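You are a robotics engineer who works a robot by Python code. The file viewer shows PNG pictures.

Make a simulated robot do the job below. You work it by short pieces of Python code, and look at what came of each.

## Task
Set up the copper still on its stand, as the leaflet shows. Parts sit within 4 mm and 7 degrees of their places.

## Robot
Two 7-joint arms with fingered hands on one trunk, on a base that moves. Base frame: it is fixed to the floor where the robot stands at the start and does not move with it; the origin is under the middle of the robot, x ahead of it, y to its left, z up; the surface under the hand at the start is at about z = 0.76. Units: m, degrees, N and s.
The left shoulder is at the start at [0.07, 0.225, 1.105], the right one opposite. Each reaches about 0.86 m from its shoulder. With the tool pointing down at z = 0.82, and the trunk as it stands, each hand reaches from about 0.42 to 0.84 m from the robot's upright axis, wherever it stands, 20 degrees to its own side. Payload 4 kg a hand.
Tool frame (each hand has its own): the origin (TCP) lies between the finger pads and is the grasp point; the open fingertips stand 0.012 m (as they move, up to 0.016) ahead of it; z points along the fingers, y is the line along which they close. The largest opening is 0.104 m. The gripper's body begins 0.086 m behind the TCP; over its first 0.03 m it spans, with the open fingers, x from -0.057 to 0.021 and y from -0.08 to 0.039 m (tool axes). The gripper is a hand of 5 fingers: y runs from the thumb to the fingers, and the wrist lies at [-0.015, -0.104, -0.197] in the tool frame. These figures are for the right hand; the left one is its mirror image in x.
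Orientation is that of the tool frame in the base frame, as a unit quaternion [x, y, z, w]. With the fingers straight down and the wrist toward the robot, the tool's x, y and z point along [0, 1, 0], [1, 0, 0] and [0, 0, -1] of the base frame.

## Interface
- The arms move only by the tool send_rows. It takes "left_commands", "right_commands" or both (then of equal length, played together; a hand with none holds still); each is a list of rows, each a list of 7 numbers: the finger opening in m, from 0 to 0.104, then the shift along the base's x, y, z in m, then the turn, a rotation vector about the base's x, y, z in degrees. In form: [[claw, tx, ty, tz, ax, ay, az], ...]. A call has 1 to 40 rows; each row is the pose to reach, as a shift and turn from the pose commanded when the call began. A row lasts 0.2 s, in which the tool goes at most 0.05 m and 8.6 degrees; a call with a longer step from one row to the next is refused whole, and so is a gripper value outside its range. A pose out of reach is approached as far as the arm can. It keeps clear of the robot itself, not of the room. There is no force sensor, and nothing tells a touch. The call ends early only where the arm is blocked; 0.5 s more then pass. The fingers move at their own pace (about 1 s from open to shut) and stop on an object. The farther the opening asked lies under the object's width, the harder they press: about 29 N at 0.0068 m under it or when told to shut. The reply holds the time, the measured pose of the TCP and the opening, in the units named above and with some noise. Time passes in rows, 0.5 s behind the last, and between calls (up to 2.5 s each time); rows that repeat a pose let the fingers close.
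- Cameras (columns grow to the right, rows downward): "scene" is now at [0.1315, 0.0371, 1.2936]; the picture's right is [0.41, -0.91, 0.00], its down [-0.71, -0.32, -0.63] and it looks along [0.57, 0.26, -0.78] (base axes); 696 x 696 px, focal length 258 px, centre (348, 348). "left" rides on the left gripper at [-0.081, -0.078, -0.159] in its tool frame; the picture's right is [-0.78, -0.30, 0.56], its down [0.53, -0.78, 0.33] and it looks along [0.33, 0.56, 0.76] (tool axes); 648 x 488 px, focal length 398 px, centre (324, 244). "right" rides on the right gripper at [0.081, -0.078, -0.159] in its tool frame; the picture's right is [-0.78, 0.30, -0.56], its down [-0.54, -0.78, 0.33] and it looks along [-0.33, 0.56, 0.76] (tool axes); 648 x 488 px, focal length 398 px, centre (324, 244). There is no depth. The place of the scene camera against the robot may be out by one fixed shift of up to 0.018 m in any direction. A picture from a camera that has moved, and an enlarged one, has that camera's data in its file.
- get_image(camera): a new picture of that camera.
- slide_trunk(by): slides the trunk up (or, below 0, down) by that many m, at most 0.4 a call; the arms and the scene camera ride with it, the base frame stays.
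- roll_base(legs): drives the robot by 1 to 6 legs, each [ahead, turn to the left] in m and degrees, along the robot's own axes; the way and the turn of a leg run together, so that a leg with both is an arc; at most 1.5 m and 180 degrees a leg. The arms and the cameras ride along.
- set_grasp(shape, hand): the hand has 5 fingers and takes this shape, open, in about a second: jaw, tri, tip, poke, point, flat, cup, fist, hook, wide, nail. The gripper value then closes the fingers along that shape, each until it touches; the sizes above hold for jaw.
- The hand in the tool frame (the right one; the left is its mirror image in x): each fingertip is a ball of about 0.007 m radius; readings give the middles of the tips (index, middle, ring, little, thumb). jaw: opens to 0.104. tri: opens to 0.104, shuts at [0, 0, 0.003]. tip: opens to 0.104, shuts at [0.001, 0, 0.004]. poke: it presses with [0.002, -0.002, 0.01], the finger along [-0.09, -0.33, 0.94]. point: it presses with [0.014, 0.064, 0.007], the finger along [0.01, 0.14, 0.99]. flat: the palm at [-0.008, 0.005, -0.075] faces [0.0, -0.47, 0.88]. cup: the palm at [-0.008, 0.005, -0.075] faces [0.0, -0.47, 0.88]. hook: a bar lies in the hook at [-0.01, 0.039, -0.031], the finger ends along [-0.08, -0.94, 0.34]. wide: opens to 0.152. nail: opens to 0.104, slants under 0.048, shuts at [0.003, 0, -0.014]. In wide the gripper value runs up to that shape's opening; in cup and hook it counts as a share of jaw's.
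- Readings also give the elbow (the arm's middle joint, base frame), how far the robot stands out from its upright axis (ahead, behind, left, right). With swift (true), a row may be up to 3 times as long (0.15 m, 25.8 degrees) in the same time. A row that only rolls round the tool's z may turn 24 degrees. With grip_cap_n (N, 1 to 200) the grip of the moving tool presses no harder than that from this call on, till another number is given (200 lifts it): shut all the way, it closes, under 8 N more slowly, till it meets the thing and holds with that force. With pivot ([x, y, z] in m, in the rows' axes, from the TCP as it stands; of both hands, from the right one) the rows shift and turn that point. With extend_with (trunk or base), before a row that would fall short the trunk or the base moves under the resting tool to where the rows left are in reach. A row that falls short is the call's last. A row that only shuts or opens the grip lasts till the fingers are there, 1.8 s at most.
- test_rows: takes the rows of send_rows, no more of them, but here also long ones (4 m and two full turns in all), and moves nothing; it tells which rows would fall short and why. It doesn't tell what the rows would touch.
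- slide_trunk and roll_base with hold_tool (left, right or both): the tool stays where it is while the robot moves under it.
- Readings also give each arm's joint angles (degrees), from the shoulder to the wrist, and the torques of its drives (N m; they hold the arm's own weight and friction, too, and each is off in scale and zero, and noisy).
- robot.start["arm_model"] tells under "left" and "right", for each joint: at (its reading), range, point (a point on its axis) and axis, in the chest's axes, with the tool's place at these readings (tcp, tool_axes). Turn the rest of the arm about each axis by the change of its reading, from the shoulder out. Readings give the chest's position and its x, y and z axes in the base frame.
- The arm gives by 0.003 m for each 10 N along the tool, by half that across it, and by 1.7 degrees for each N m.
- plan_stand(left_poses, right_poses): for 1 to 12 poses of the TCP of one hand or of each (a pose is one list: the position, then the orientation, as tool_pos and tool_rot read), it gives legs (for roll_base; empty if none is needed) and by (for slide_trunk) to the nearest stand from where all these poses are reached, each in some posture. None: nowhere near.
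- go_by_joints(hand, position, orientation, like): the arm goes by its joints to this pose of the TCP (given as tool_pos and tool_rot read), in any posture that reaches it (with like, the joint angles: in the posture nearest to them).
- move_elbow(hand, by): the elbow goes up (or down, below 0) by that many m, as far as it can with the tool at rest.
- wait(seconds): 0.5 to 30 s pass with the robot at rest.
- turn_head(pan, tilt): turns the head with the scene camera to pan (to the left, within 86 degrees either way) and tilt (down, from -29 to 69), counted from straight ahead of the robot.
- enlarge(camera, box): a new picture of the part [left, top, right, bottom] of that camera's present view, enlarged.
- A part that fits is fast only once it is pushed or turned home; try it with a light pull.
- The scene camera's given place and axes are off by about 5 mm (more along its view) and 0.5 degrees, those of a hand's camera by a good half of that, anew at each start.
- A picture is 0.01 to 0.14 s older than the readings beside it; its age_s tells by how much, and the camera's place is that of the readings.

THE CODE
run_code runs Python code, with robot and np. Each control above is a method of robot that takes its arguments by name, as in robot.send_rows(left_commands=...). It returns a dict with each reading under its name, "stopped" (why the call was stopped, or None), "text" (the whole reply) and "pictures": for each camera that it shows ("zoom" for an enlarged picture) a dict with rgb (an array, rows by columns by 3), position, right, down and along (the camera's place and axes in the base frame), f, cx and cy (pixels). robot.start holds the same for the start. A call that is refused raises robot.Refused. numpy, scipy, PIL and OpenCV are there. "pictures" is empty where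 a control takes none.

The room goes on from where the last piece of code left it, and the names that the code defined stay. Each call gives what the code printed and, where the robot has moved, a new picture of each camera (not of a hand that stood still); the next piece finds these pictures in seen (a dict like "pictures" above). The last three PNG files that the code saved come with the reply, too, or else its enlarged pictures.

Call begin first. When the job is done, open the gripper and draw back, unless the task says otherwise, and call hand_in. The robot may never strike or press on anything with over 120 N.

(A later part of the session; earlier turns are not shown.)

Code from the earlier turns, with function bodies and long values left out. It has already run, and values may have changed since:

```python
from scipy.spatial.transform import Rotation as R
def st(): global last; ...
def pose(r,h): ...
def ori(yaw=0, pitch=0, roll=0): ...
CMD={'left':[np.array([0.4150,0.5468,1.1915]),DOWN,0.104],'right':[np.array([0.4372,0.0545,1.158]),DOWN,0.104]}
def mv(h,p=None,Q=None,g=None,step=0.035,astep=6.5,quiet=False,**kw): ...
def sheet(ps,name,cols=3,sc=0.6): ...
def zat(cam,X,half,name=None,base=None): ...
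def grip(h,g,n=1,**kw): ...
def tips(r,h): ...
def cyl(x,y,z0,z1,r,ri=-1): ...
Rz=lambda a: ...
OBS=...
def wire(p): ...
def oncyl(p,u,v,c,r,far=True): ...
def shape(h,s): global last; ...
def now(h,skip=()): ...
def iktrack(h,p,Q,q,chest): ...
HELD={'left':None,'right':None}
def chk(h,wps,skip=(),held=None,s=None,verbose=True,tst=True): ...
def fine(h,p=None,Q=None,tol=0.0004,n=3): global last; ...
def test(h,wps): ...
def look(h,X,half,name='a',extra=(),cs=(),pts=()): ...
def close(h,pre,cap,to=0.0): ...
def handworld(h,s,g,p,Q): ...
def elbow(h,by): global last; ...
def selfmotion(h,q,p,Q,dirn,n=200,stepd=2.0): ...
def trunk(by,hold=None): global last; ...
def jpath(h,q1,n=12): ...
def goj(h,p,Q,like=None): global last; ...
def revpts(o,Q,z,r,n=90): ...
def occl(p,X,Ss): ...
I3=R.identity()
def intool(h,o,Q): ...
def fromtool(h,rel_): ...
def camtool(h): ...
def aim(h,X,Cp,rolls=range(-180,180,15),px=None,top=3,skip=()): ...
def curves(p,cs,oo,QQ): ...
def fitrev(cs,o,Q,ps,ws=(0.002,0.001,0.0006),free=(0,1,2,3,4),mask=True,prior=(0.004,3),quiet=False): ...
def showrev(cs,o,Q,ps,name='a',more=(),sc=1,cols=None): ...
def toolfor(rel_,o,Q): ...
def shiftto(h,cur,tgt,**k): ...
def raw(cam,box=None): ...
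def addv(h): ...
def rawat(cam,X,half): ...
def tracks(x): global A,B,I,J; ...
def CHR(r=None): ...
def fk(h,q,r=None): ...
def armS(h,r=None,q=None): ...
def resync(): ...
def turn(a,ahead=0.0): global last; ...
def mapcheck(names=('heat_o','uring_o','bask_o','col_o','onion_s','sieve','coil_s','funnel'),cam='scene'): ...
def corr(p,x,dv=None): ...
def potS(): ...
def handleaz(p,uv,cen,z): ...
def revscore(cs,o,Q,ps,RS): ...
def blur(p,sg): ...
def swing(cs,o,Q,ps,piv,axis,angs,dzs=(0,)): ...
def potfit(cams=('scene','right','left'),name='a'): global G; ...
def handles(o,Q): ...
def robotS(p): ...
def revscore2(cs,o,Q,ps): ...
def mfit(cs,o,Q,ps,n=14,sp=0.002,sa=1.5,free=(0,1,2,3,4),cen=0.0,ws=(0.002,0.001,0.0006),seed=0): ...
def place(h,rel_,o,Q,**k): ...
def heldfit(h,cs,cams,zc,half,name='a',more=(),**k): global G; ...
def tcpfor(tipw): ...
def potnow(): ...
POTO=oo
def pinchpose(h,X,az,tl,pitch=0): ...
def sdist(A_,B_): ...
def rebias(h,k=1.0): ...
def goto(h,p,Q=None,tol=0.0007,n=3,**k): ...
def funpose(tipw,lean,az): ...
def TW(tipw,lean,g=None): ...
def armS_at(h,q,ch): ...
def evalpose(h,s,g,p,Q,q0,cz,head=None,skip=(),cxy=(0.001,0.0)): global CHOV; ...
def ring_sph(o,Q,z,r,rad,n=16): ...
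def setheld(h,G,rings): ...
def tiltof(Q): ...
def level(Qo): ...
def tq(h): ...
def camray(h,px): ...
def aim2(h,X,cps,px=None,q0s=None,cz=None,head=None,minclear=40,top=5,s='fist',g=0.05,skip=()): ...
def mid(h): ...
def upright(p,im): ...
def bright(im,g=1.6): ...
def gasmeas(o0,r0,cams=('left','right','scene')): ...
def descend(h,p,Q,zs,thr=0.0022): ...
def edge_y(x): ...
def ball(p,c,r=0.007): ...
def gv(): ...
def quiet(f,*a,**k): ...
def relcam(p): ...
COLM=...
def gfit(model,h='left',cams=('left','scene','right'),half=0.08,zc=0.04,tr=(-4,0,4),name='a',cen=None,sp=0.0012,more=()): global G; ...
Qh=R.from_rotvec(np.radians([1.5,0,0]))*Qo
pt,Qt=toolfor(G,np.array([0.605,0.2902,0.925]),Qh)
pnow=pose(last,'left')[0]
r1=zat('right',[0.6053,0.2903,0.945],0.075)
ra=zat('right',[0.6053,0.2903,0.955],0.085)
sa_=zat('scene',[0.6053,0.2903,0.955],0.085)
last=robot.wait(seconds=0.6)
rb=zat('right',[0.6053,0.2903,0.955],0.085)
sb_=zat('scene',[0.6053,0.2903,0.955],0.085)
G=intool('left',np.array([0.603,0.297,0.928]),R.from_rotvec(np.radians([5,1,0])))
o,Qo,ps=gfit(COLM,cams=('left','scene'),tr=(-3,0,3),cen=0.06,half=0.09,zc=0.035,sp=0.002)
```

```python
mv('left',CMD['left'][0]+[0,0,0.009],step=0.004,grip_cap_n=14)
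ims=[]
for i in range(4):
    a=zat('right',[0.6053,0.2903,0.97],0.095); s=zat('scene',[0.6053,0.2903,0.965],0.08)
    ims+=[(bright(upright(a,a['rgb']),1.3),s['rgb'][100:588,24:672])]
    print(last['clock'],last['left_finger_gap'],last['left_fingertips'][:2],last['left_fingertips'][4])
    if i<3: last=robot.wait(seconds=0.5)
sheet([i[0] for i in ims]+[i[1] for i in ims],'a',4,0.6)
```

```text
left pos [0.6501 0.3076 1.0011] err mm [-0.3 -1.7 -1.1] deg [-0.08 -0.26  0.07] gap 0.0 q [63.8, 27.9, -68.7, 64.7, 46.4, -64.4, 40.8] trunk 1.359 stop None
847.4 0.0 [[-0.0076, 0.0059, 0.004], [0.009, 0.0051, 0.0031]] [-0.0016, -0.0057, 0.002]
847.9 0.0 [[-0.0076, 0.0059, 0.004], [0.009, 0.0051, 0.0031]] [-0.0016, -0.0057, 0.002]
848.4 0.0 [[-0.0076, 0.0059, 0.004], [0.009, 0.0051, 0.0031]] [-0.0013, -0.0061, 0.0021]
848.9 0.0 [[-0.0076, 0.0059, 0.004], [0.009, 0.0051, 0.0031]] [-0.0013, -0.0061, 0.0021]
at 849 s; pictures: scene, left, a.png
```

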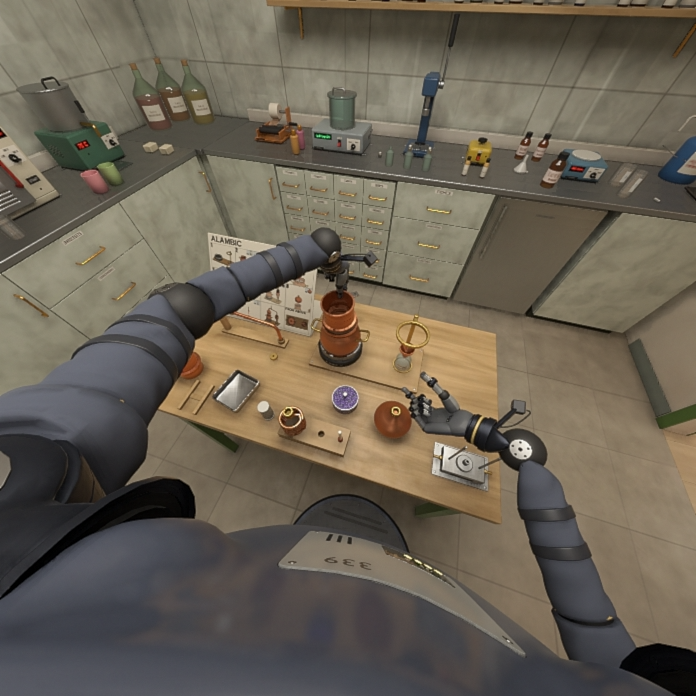

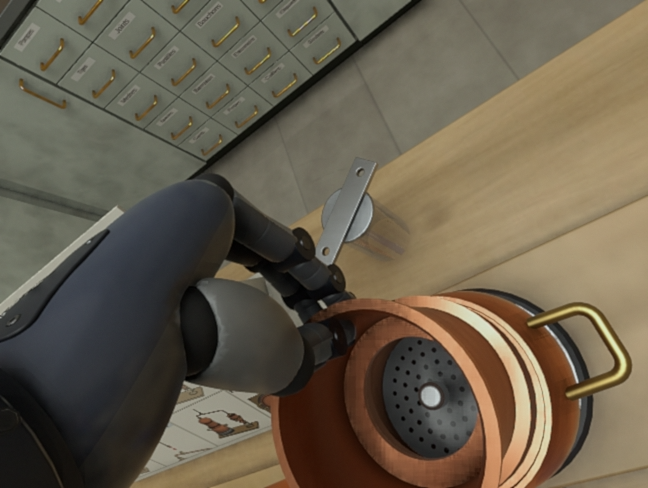

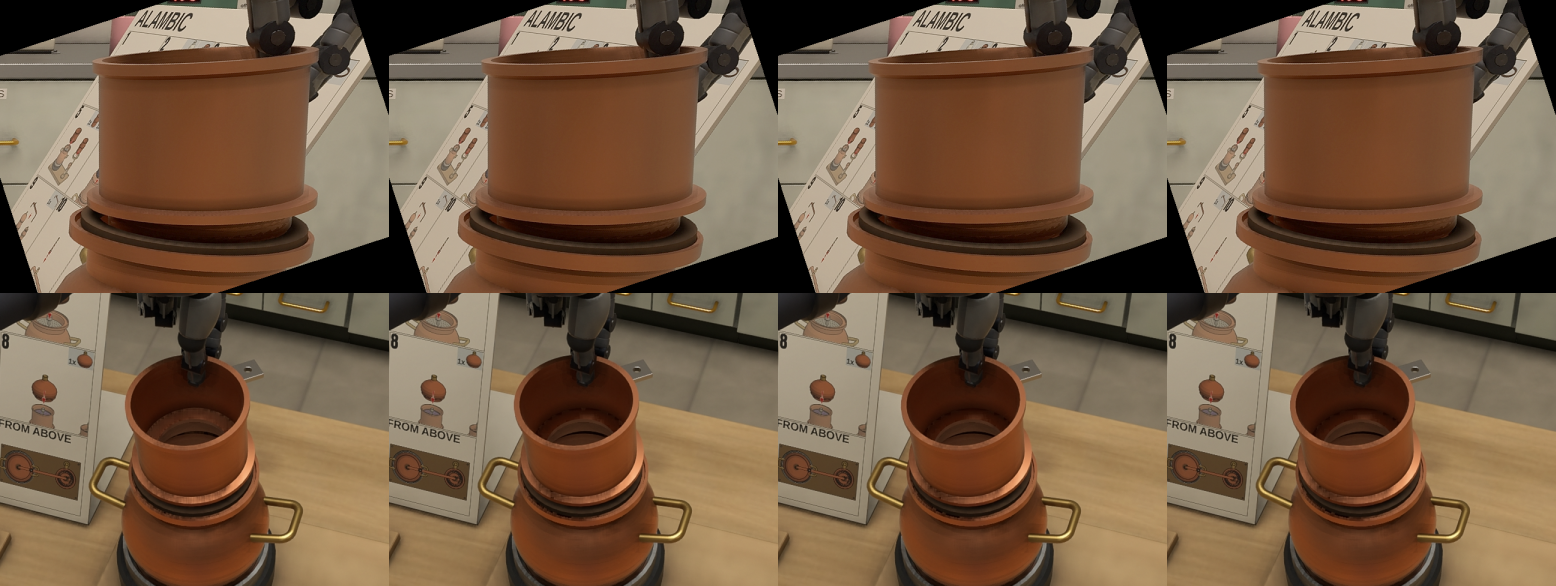

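```python
G=intool('left',np.array([0.608,0.290,0.930]),R.from_rotvec(np.radians([-1,-4,0])))
o,Qo,ps=gfit(COLM,cams=('left','scene'),tr=(-3,0,3),cen=0.06,half=0.09,zc=0.035,sp=0.002)
print(np.round(tq('left'),1))
```

```text
fit [5.87, 5.81, 5.81, 4.94, 4.86] [0.6088 0.2913 0.9282] [-4.4  1.6] [-0.0082 -0.0341  0.0777]
[19.3  2.1  8.2  2.5 -0.5  0.7  0. ]
at 849 s; pictures: a.png
```

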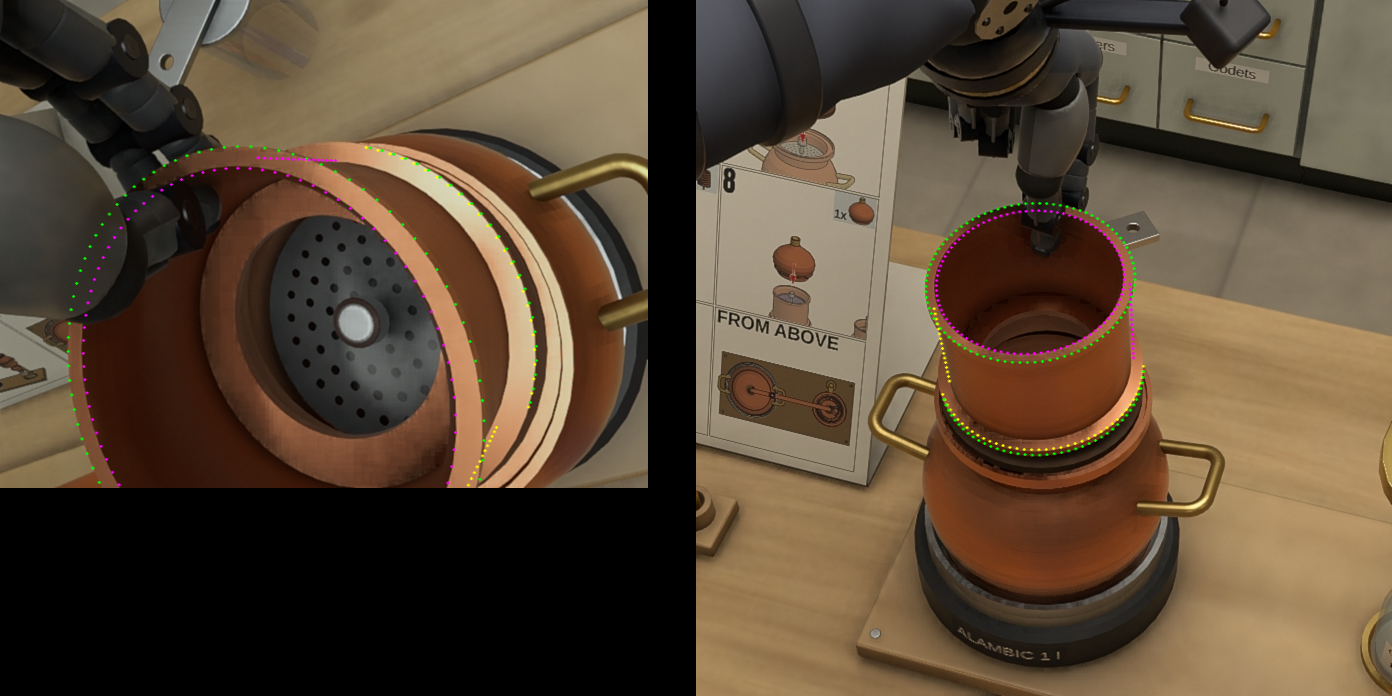

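```python
def moveobj(h,tgt,Qtg,step=0.003,keepz=False,**k):
    pt,Qt=toolfor(G,np.array(tgt),Qtg)
    return mv(h,pt,Qt,step=step,astep=2,**k)
moveobj('left',[0.6050,0.2905,0.928],level(Qo))
mv('left',CMD['left'][0]+[0,0,-0.005],step=0.003)
o,Qo,ps=gfit(COLM,cams=('left','scene'),tr=(-3,0,3),cen=0.06,half=0.09,zc=0.035,sp=0.0015)
print(np.round(tq('left'),1))
r1=zat('right',[0.6053,0.2903,0.945],0.075)
sheet([bright(upright(r1,r1['rgb']),1.3)],'b',1,1.3)
```

```text
left pos [0.652  0.3038 0.997 ] err mm [ 0.3 -1.  -0.8] deg [-0.21 -0.09  0.08] gap 0.0 q [65.5, 24.0, -69.5, 58.7, 48.0, -67.4, 37.6] trunk 1.359 stop None
left pos [0.653  0.3042 0.9921] err mm [ 1.3 -0.6 -0.7] deg [-0.21 -0.09  0.08] gap 0.0 q [65.1, 23.8, -69.5, 58.1, 47.8, -66.9, 37.6] trunk 1.359 stop None
fit [5.77, 5.55, 5.48, 5.45, 5.36] [0.6044 0.2898 0.9213] [-0.1  1.2] [-0.0077 -0.0358  0.079 ]
[19.5  1.5  7.4  2.5 -0.5  0.6  0. ]
at 851 s; pictures: scene, left, a.png, b.png
```

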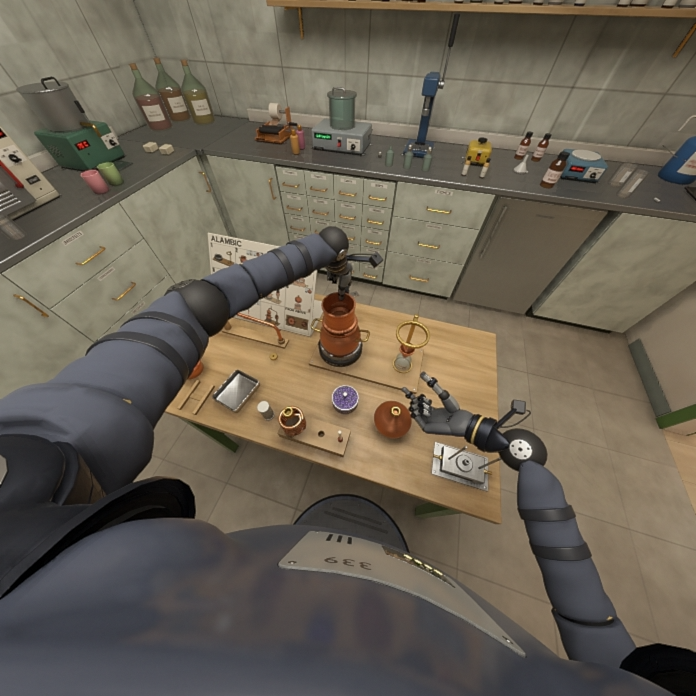

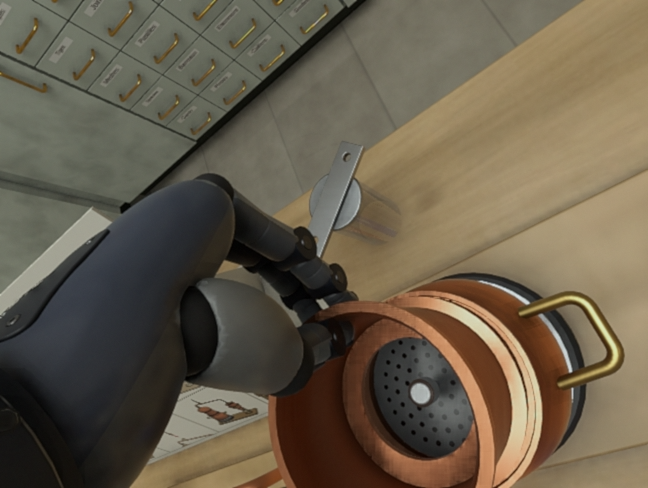

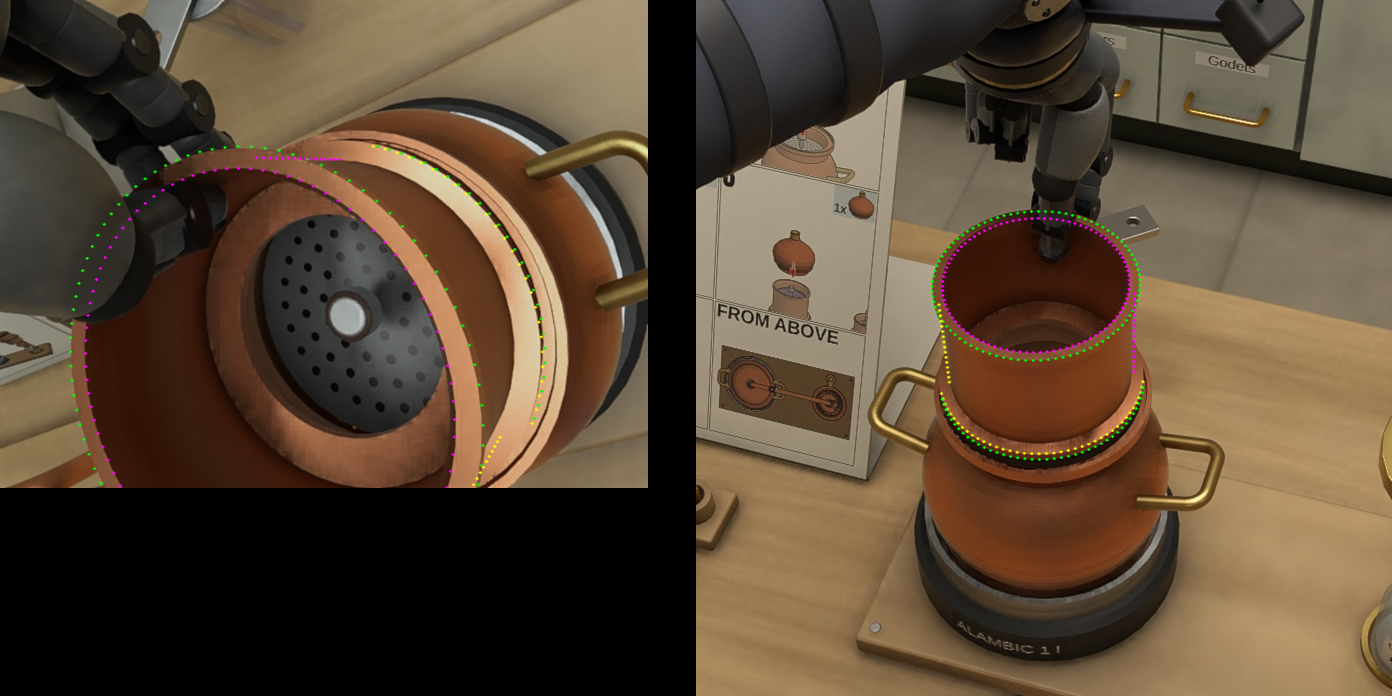

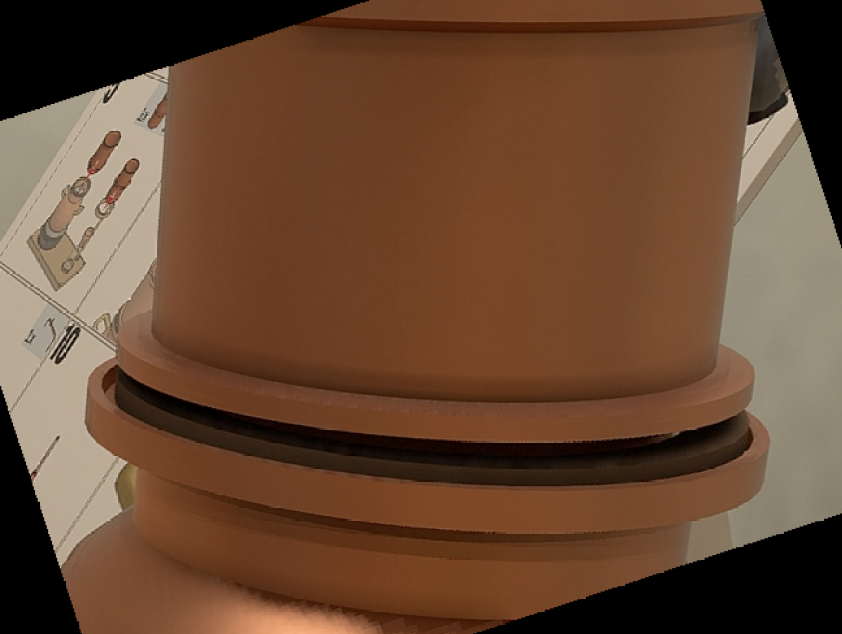

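```python
mv('left',CMD['left'][0]+[0,0,-0.004],step=0.002); print(np.round(tq('left'),1))
mv('left',CMD['left'][0]+[0,0,-0.0025],step=0.002); print(np.round(tq('left'),1))
grip('left',0.0,n=1,grip_cap_n=4)
grip('left',0.012,n=1); grip('left',0.022,n=1)
HELD['left']=None
mv('left',CMD['left'][0]+[0,0,0.045],step=0.012,quiet=True)
mv('left',CMD['left'][0]+[-0.03,0.035,0.03],step=0.02)
ps=[zat('left',[0.6053,0.2903,0.96],0.09),zat('scene',[0.6053,0.2903,0.94],0.10)]
r_=mfit(COLM,np.array([0.6050,0.2903,0.9155]),I3,ps,sp=0.0015,sa=1,n=20); print(tiltof(r_[1]))
r2=mfit([(0.1141,0.0565,'near'),(0.1065,0.0565,'near')],np.array(POTO),I3,ps,free=(0,1),sp=0.0015)
showrev(COLM,r_[0],r_[1],ps,'a')
r1=zat('right',[0.6053,0.2903,0.945],0.075)
sheet([bright(upright(r1,r1['rgb']),1.3)],'b',1,1.3)
```

```text
left pos [0.6521 0.3039 0.9885] err mm [ 0.4 -0.9 -0.3] deg [-0.21 -0.09  0.08] gap 0.0 q [64.8, 23.6, -69.5, 57.6, 47.6, -66.4, 37.5] trunk 1.359 stop None
[19.3  1.4  7.3  2.2 -0.4  0.6 -0. ]
left pos [0.6523 0.3032 0.9883] err mm [ 0.6 -1.6  2. ] deg [-0.14  0.    0.07] gap 0.0 q [64.7, 23.5, -69.5, 57.6, 47.5, -66.3, 37.6] trunk 1.3591 stop None
[17.4  1.   5.9  2.  -0.1  0.  -0. ]
left pos [0.6225 0.3381 1.0611] err mm [ 0.8 -1.7 -0.2] deg [-0.22  0.08  0.17] gap 0.0209 q [68.1, 34.1, -67.3, 72.4, 51.8, -75.1, 38.1] trunk 1.3589 stop None
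5.398 [0.6052 0.289  0.917 ] axis [0.0037 0.015 ]
5.292 [0.6043 0.2897 0.9163] axis [0.0167 0.0057]
5.269 [0.6051 0.2884 0.9168] axis [0.0059 0.0219]
[0.2 0.9]
4.76 [0.6053 0.29   0.8139] axis [0. 0.]
4.76 [0.6053 0.29   0.8139] axis [0. 0.]
4.76 [0.6053 0.29   0.8139] axis [0. 0.]
at 859 s; pictures: scene, left, a.png, b.png
```

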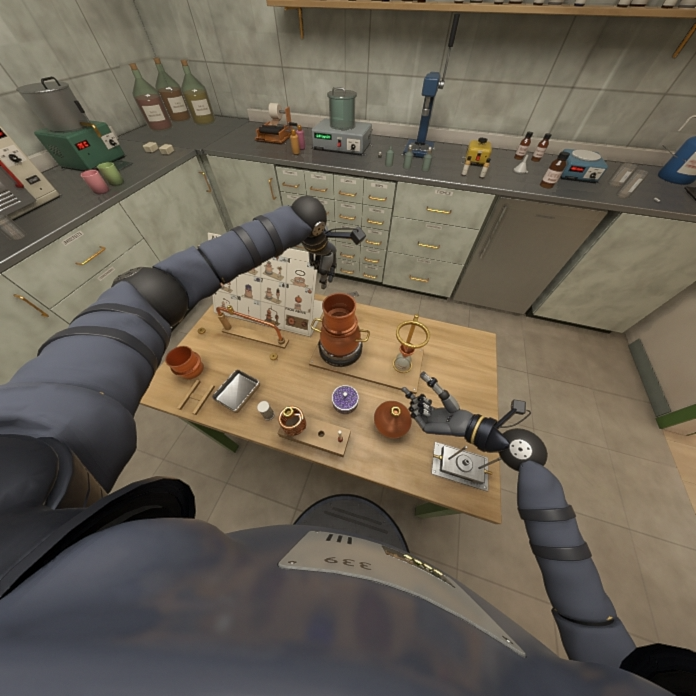

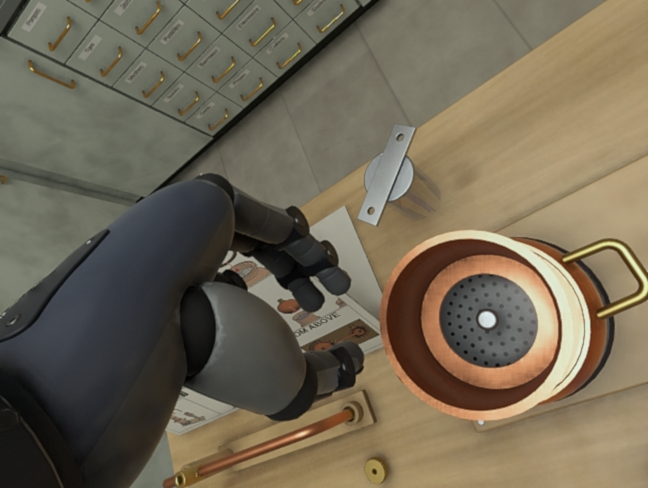

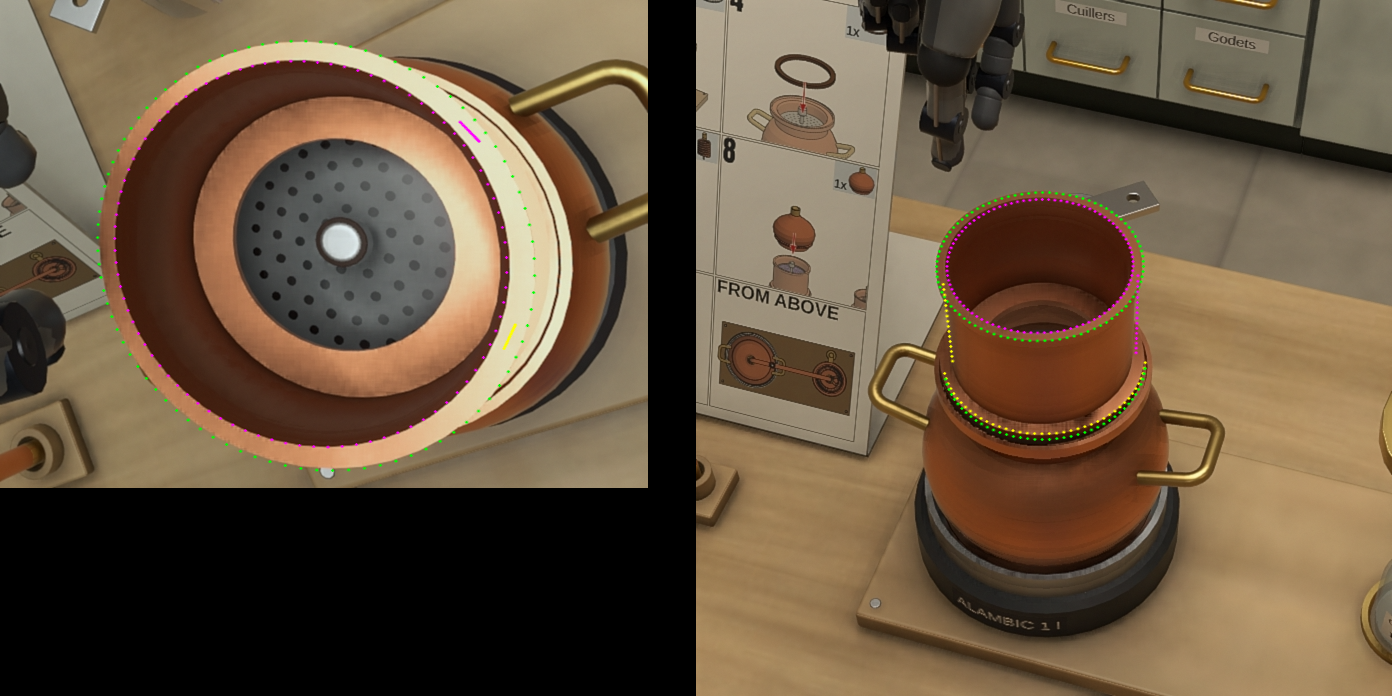

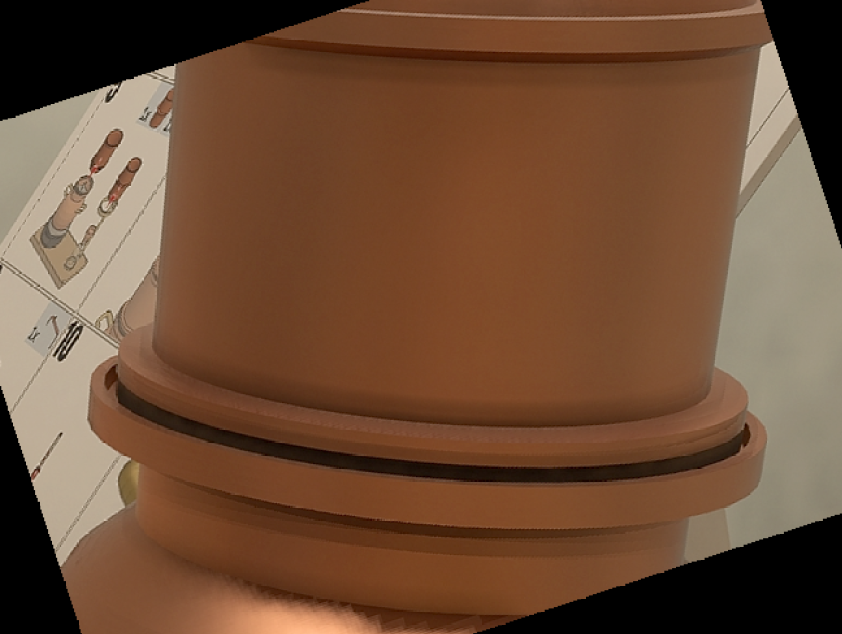

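```python
OBS['col']=[cyl(0.6052,0.290,0.93,1.002,0.05,0.045),cyl(0.6052,0.290,0.93,0.936,0.053)]
CUP=np.array([0.321,0.726])
Qk=ori(55,0)
wps=[([0.50,0.45,1.1],ori(25,-8),0.095),([0.36,0.70,1.0],Qk,0.095),([*(CUP+[-0.02,0.02]),0.93],Qk,0.095)]
shape('left','jaw')
chk('left',wps)
for p_,Q_,g_ in wps: mv('left',p_,Q_,g=g_,quiet=True)
st()
ps=[zat('left',[*CUP,0.81],0.08),zat('scene',[*CUP,0.81],0.075)]
CUPM=[(0.091,0.041,'all'),(0.091,0.0368,'all'),(0.050,0.047,'near')]
r_=mfit(CUPM,np.array([*CUP,0.760]),I3,ps,free=(0,1,2),sp=0.002,n=20)
showrev(CUPM,r_[0],I3,ps,'a')
S=handworld('left','jaw',0.076,np.zeros(3),I3)
for s in S:
    if s[2]>-0.04 and s[0]<0.015: print(np.round(s*1000),end=' ')
```

```text
[0.5  0.45 1.1 ] hand [(57, 'col'), (106, 'leaflet'), (119, 'gasket')] arm [(233, 'col')] held [] ik 0.0 [ 61  63 -61 100  56 -76  51]
[0.36 0.7  1.  ] hand [(133, 'pipe'), (140, 'cup'), (168, 'col')] arm [(306, 'cup')] held [] ik 0.0 [ 41  86 -67  87  49 -44  71]
[0.301 0.746 0.93 ] hand [(70, 'cup'), (144, 'rack'), (157, 'pipe')] arm [(238, 'cup')] held [] ik 0.0 [ 34  85 -73  76  49 -26  73]
every row is in reach
4.405 [0.3215 0.7281 0.7576] axis [0. 0.]
4.219 [0.3219 0.7279 0.7576] axis [0. 0.]
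4.213 [0.3219 0.7279 0.7576] axis [0. 0.]
[ -8.  45. -38.  10.] [ -8.  49. -32.  10.] [ -8.  49. -32.   9.] [ -8.  49. -26.   9.] [ -7.  49. -21.   8.] [ -7.  50. -15.   8.] [-7. 50. -9.  8.] [-7. 50. -9.  8.] [-6. 48. -3.  8.] [-6. 45.  3.  7.] [ 10.  47. -40.  10.] [ 11.  50. -33.  10.] [ 11.  50. -33.   9.] [ 11.  50. -27.   9.] [ 11.  50. -21.   8.] [ 11.  50. -15.   8.] [11. 51. -9.  8.] [11. 51. -9.  8.] [11. 48. -3.  8.] [11. 45.  3.  7.] [ -1. -50. -36.  10.] [ -1. -51. -30.  10.] [ -1. -52. -23.   9.] [ -0. -52. -17.   9.] [ -0. -52. -17.   9.] [ -0. -50. -10.   8.] [ -0. -48.  -4.   8.] [  0. -46.   2.   8.] [ 11.  55. -33.  10.]
at 867 s; pictures: scene, left, a.png
```

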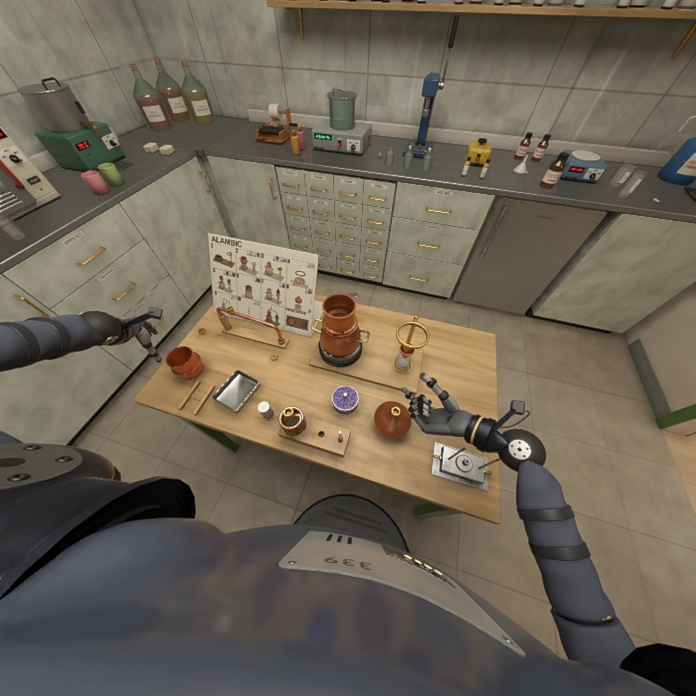

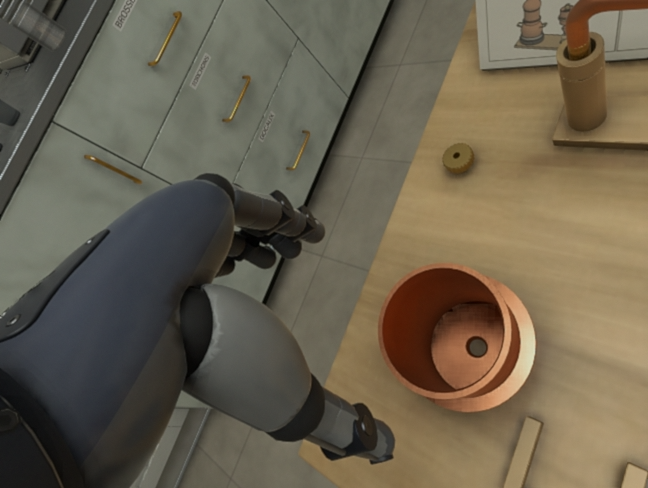

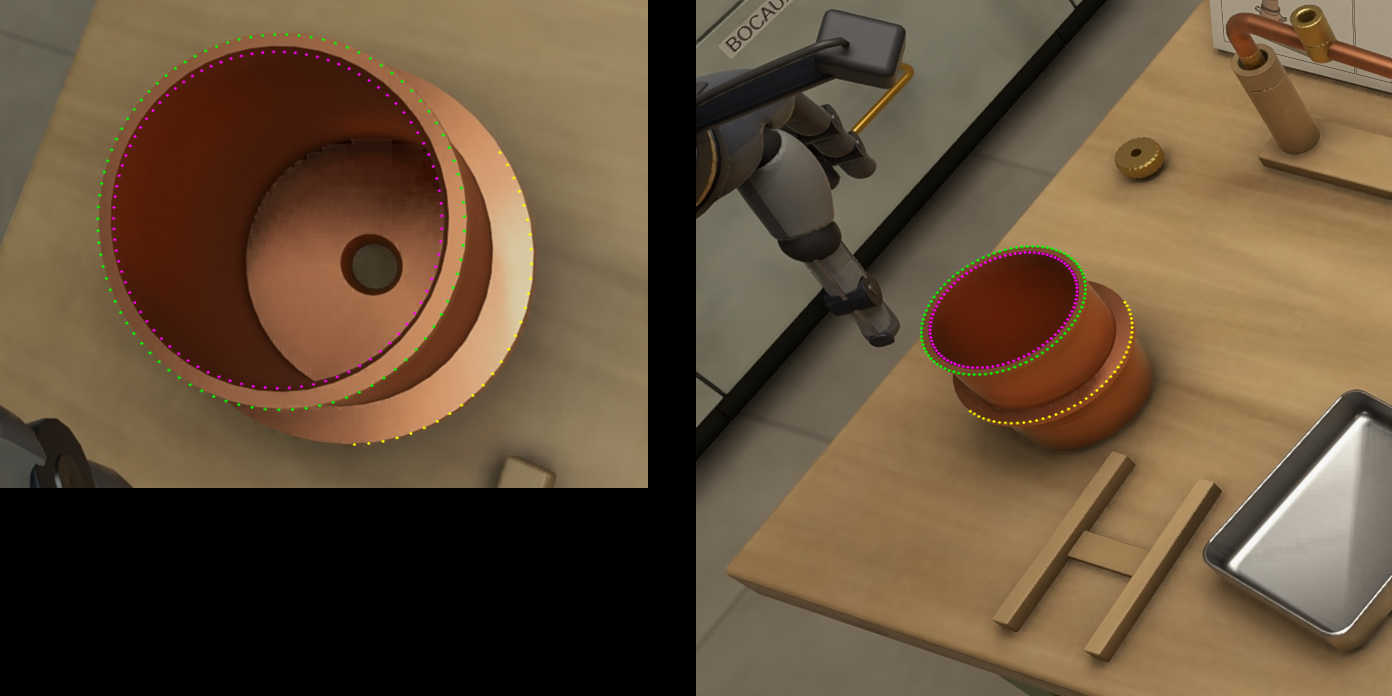

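```python
CUP=np.array([0.3215,0.7278])
shape('left','tri'); grip('left',0.098); print(last['left_fingertips'])
Qk=ori(55,0.5)
pk=np.r_[CUP,0.8385]
chk('left',[(pk+[0,0,0.03],Qk,0.098),(pk,Qk,0.098)])
goto('left',pk+[0,0,0.03],Qk,step=0.02)
c1=zat('left',[*CUP,0.83],0.08)
CUPM=[(0.090,0.041,'all'),(0.090,0.0375,'all'),(0.049,0.047,'near')]
r_=quiet(mfit,CUPM,np.array([*CUP,0.760]),I3,[c1],free=(0,1),sp=0.001); print(r_[0])
T_=tips(last,'left')[[0,1,4]]; print(np.linalg.norm(T_[:,:2]-r_[0][:2],axis=1),T_[:,2], Qk.inv().apply(np.r_[r_[0][:2],0]-np.r_[pose(last,'left')[0][:2],0]))
showrev(CUPM,r_[0],I3,[c1],'a')
```

```text
[[-0.0094, 0.0553, 0.0043], [0.0094, 0.0553, 0.0045], [0.0254, -0.0071, -0.0548], [0.0357, -0.0083, -0.0609], [0.0004, -0.0567, 0.002]]
[0.322 0.728 0.868] hand [(13, 'cup'), (82, 'rack'), (97, 'table')] arm [(177, 'cup')] held [] ik 0.0 [ 27  75 -68  68  38 -26  80]
[0.322 0.728 0.838] hand [(7, 'cup'), (52, 'rack'), (67, 'table')] arm [(148, 'cup')] held [] ik 0.0 [ 26  70 -69  61  36 -23  80]
every row is in reach
left pos [0.3212 0.7263 0.8685] err mm [-0.3 -1.5  0. ] deg [-0.08  0.18 -0.02] gap 0.0989 q [31.1, 75.4, -73.3, 68.1, 38.5, -25.4, 81.0] trunk 1.3593 stop None
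[0.3223 0.7287 0.76  ]
[0.0536 0.0535 0.0593] [0.8645 0.8643 0.8662] [0.0005 0.0026 0.    ]
at 872 s; pictures: scene, left, a.png
```

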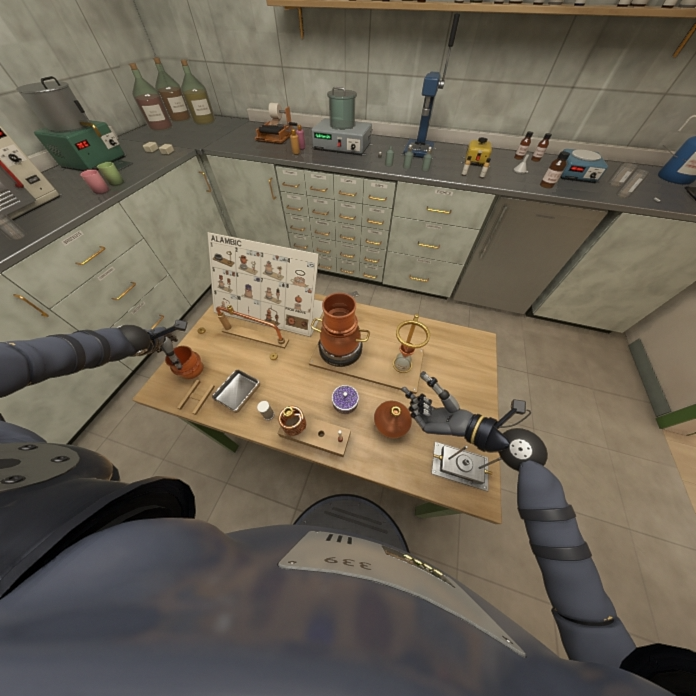

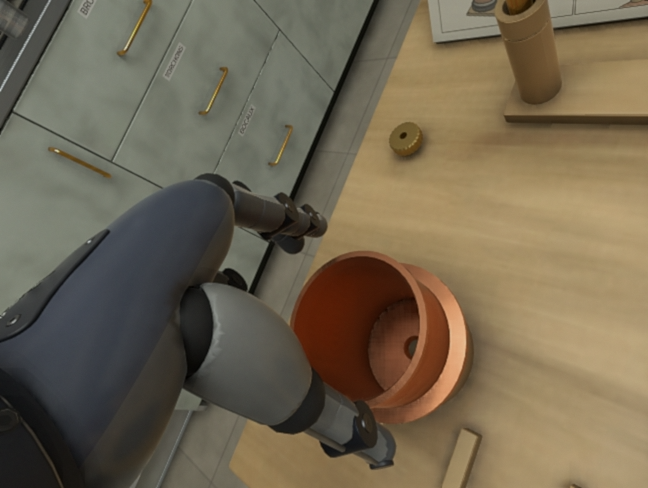

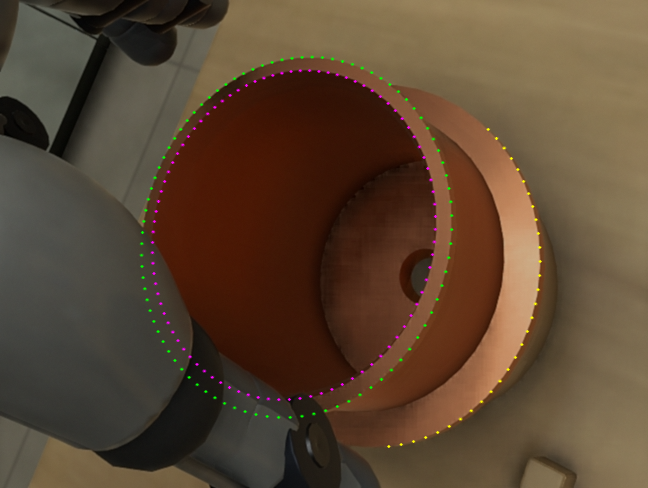

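```python
CUP=np.array([0.3222,0.7285]); pk=np.r_[CUP,0.8395]
Qk=ori(55,1.2)
goto('left',pk,Qk,step=0.012,n=2)
grip('left',0.086,n=1,grip_cap_n=15)
grip('left',0.0,n=3,grip_cap_n=15)
print(last['left_finger_gap'],last['left_fingertips'])
c0=zat('scene',[*CUP,0.82],0.075); l0=zat('left',[*CUP,0.83],0.08)
mv('left',CMD['left'][0]+[0,0,0.014],step=0.004)
print(last['left_finger_gap'],last['left_fingertips'])
last=robot.wait(seconds=3)
print(last['left_finger_gap'],last['left_fingertips'])
c1=zat('scene',[*CUP,0.82],0.075); l1=zat('left',[*CUP,0.844],0.08)
sheet([c0,c1,l0,l1],'a',2,0.9)
```

```text
left pos [0.323  0.7278 0.839 ] err mm [ 0.8 -0.7 -0.5] deg [ 0.08 -0.13 -0.02] gap 0.0989 q [28.5, 70.9, -71.9, 62.6, 33.0, -22.9, 85.1] trunk 1.3593 stop None
0.0731 [[-0.0086, 0.0442, 0.0032], [0.0089, 0.0433, 0.0037], [0.0251, -0.007, -0.0619], [0.0359, -0.0061, -0.0681], [0.0001, -0.044, 0.0032]]
left pos [0.3216 0.7286 0.8533] err mm [-0.6  0.1 -0.2] deg [ 0.01  0.02 -0.02] gap 0.0731 q [28.7, 73.0, -71.6, 65.4, 33.8, -24.1, 84.7] trunk 1.3593 stop None
0.0731 [[-0.0086, 0.0442, 0.0032], [0.0089, 0.0433, 0.0037], [0.0251, -0.0052, -0.0651], [0.037, -0.0062, -0.071], [-0.0003, -0.0435, 0.0034]]
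0.0731 [[-0.0086, 0.0442, 0.0032], [0.0089, 0.0433, 0.0037], [0.0248, -0.0035, -0.0662], [0.037, -0.0062, -0.071], [0.0, -0.044, 0.0037]]
at 882 s; pictures: scene, left, a.png
```

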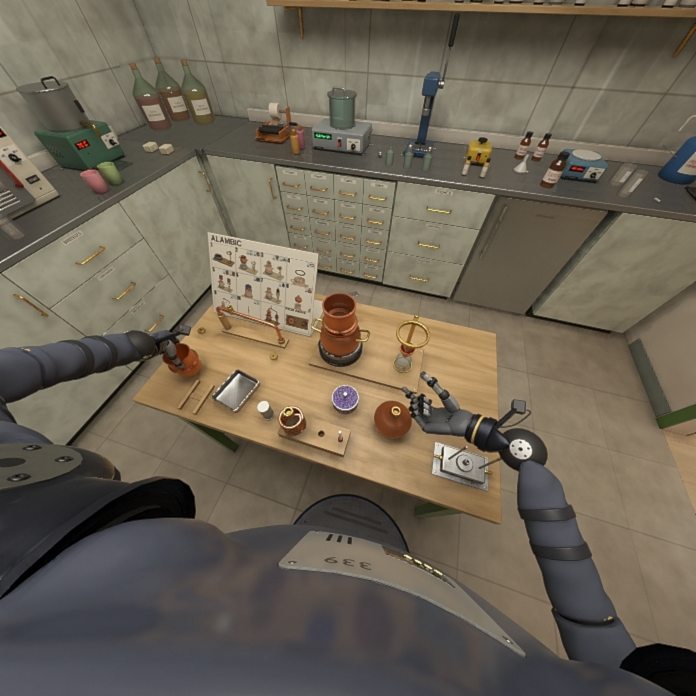

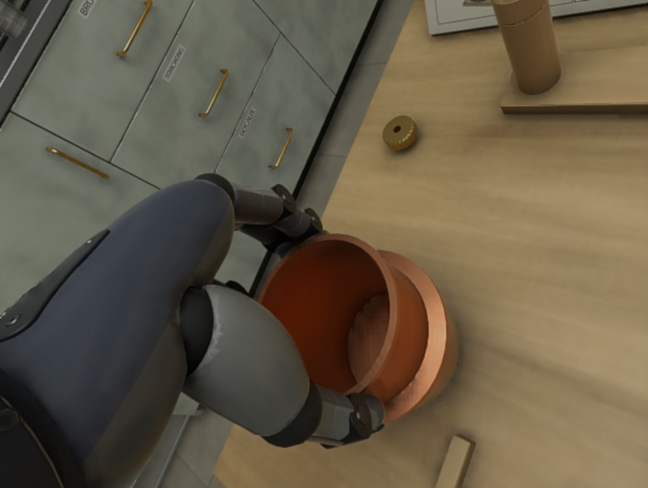

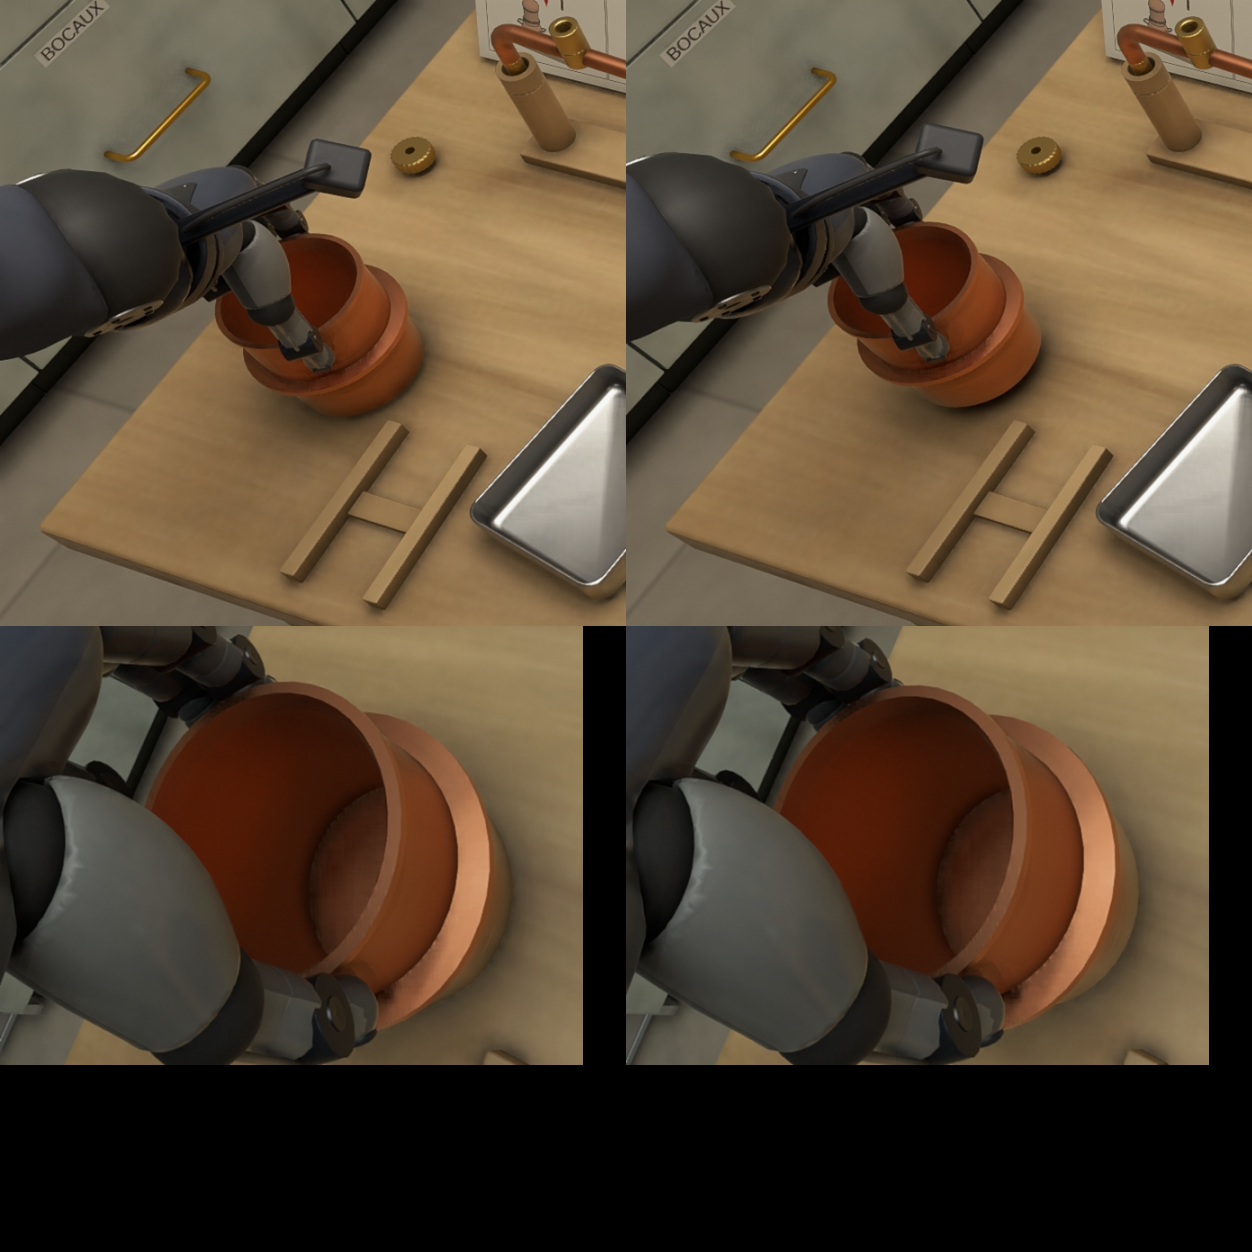

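```python
G=intool('left',np.array([*CUP,0.7735]),I3)
CUPM=[(0.090,0.041,'all'),(0.090,0.0375,'all'),(0.049,0.047,'near'),((0.054,0.084),0.0395,'sil')]
o,Qo,ps=gfit(CUPM,cams=('left','scene'),tr=(-1,1),zc=0.055,cen=0.08,name='b')
XR=np.array([0.6342,0.0674,0.945])
A=aim2('right',XR,[[0.60,-0.33,1.02],[0.55,-0.33,1.03]],top=3,minclear=55,q0s=[last['right_joint angles']])
_,cp,pr,Qr,qr=A[0][:5]
print(jpath('right',qr))
goj('right',pr,Qr,list(qr))
o,Qo,ps=gfit(CUPM,cams=('left','scene'),tr=(-1,1),zc=0.055,cen=0.08)
cup_obs=OBS.pop('cup')
setheld('left',G,[(0.003,0.036,0.003),(0.025,0.037,0.003),(0.047,0.044,0.003),(0.088,0.038,0.003)])
pt,Qt=toolfor(G,np.array([0.6342,0.0674,0.975]),Rz(-65)*level(Qo)); Q0=CMD['left'][1]
wps=[([0.33,0.69,1.0],Q0,0),([0.42,0.42,1.08],Rz(-30)*Q0,0),([0.47,0.16,1.08],Rz(-55)*Q0,0),(pt+[0,0,0.025],Qt,0),(pt,Qt,0),(pt-[0,0,0.066],Qt,0)]
chk('left',wps)
```

```text
fit [4.32, 4.3, 4.28, 4.22] [0.322  0.7282 0.7717] [-0.3  0.2] [-0.0006 -0.0022  0.0817]
113 [ 0.55 -0.33  1.03] [ 0.517 -0.138  1.032] [  0.  40.  -5.  93. 108. -69. 125.] 46 [(88, 'fixture'), (158, 'brown')] [(167, 'fixture')] [ 0.16 -0.42  1.11]
139 [ 0.55 -0.33  1.03] [ 0.536 -0.137  1.054] [  7.  48. -14.  92. 119. -66. 145.] 27 [(118, 'fixture'), (180, 'uring')] [(193, 'fixture')] [ 0.19 -0.44  1.14]
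156 [ 0.6  -0.33  1.02] [ 0.542 -0.144  1.021] [ 11.  39. -10.  79. 111. -78. 114.] 37 [(91, 'fixture'), (154, 'brown')] [(169, 'fixture')] [ 0.21 -0.4   1.11]
((49, 'fixture'), (97, 'fixture'))
right pos [ 0.5181 -0.1398  1.0318] err mm [ 0.6 -1.8 -0.7] deg [-0.13  0.05  0.02] gap 0.0714 q [0.2, 40.3, -5.4, 93.0, 108.4, -68.9, 125.2] trunk 1.3599 stop None
right hand [(88, 'fixture'), (153, 'brown'), (177, 'uring'), (203, 'onion')] arm [(167, 'fixture'), (282, 'table')] elbow [0.1614, -0.4149, 1.108]
fit [4.29, 4.28, 4.28, 4.22] [0.3208 0.7284 0.7718] [ 0.6 -0.2] [ 0.0005 -0.0025  0.0817]
[0.33 0.69 1.  ] hand [(85, 'rack'), (100, 'table'), (123, 'tray')] arm [(244, 'tray')] held [(15, 'rack'), (29, 'table')] ik 0.0 [ 36  91 -67  94  44 -41  79]
[0.42 0.42 1.08] hand [(160, 'col'), (165, 'pipe'), (199, 'gasket')] arm [(328, 'col')] held [(137, 'col'), (137, 'pipe')] ik 0.0 [ 46  77 -59 125  40 -70  70]
[0.47 0.16 1.08] hand [(91, 'col'), (149, 'uring'), (151, 'gasket')] arm [(274, 'coil')] held [(70, 'col'), (96, 'gasket')] ik 0.0 [ 56  37 -69 122  31 -88  65]
[0.635 0.068 1.082] hand [(109, 'post'), (115, 'uring'), (119, 'col')] arm [(237, 'col')] held [(44, 'uring'), (45, 'post')] ik 0.0 [ 66  12 -70  79  39 -70  44]
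[0.635 0.068 1.057] hand [(85, 'post'), (90, 'uring'), (153, 'col')] arm [(222, 'col')] held [(20, 'uring'), (28, 'post')] ik 0.0 [ 64  12 -71  77  37 -67  44]
[0.635 0.068 0.991] hand [(24, 'post'), (24, 'uring'), (103, 'funnel')] arm [(181, 'col')] held [(-2, 'uring'), (14, 'post')] ik 0.0 [ 59  11 -73  72  33 -60  45]
every row is in reach
at 884 s; pictures: scene, right, b.png, a.png
```

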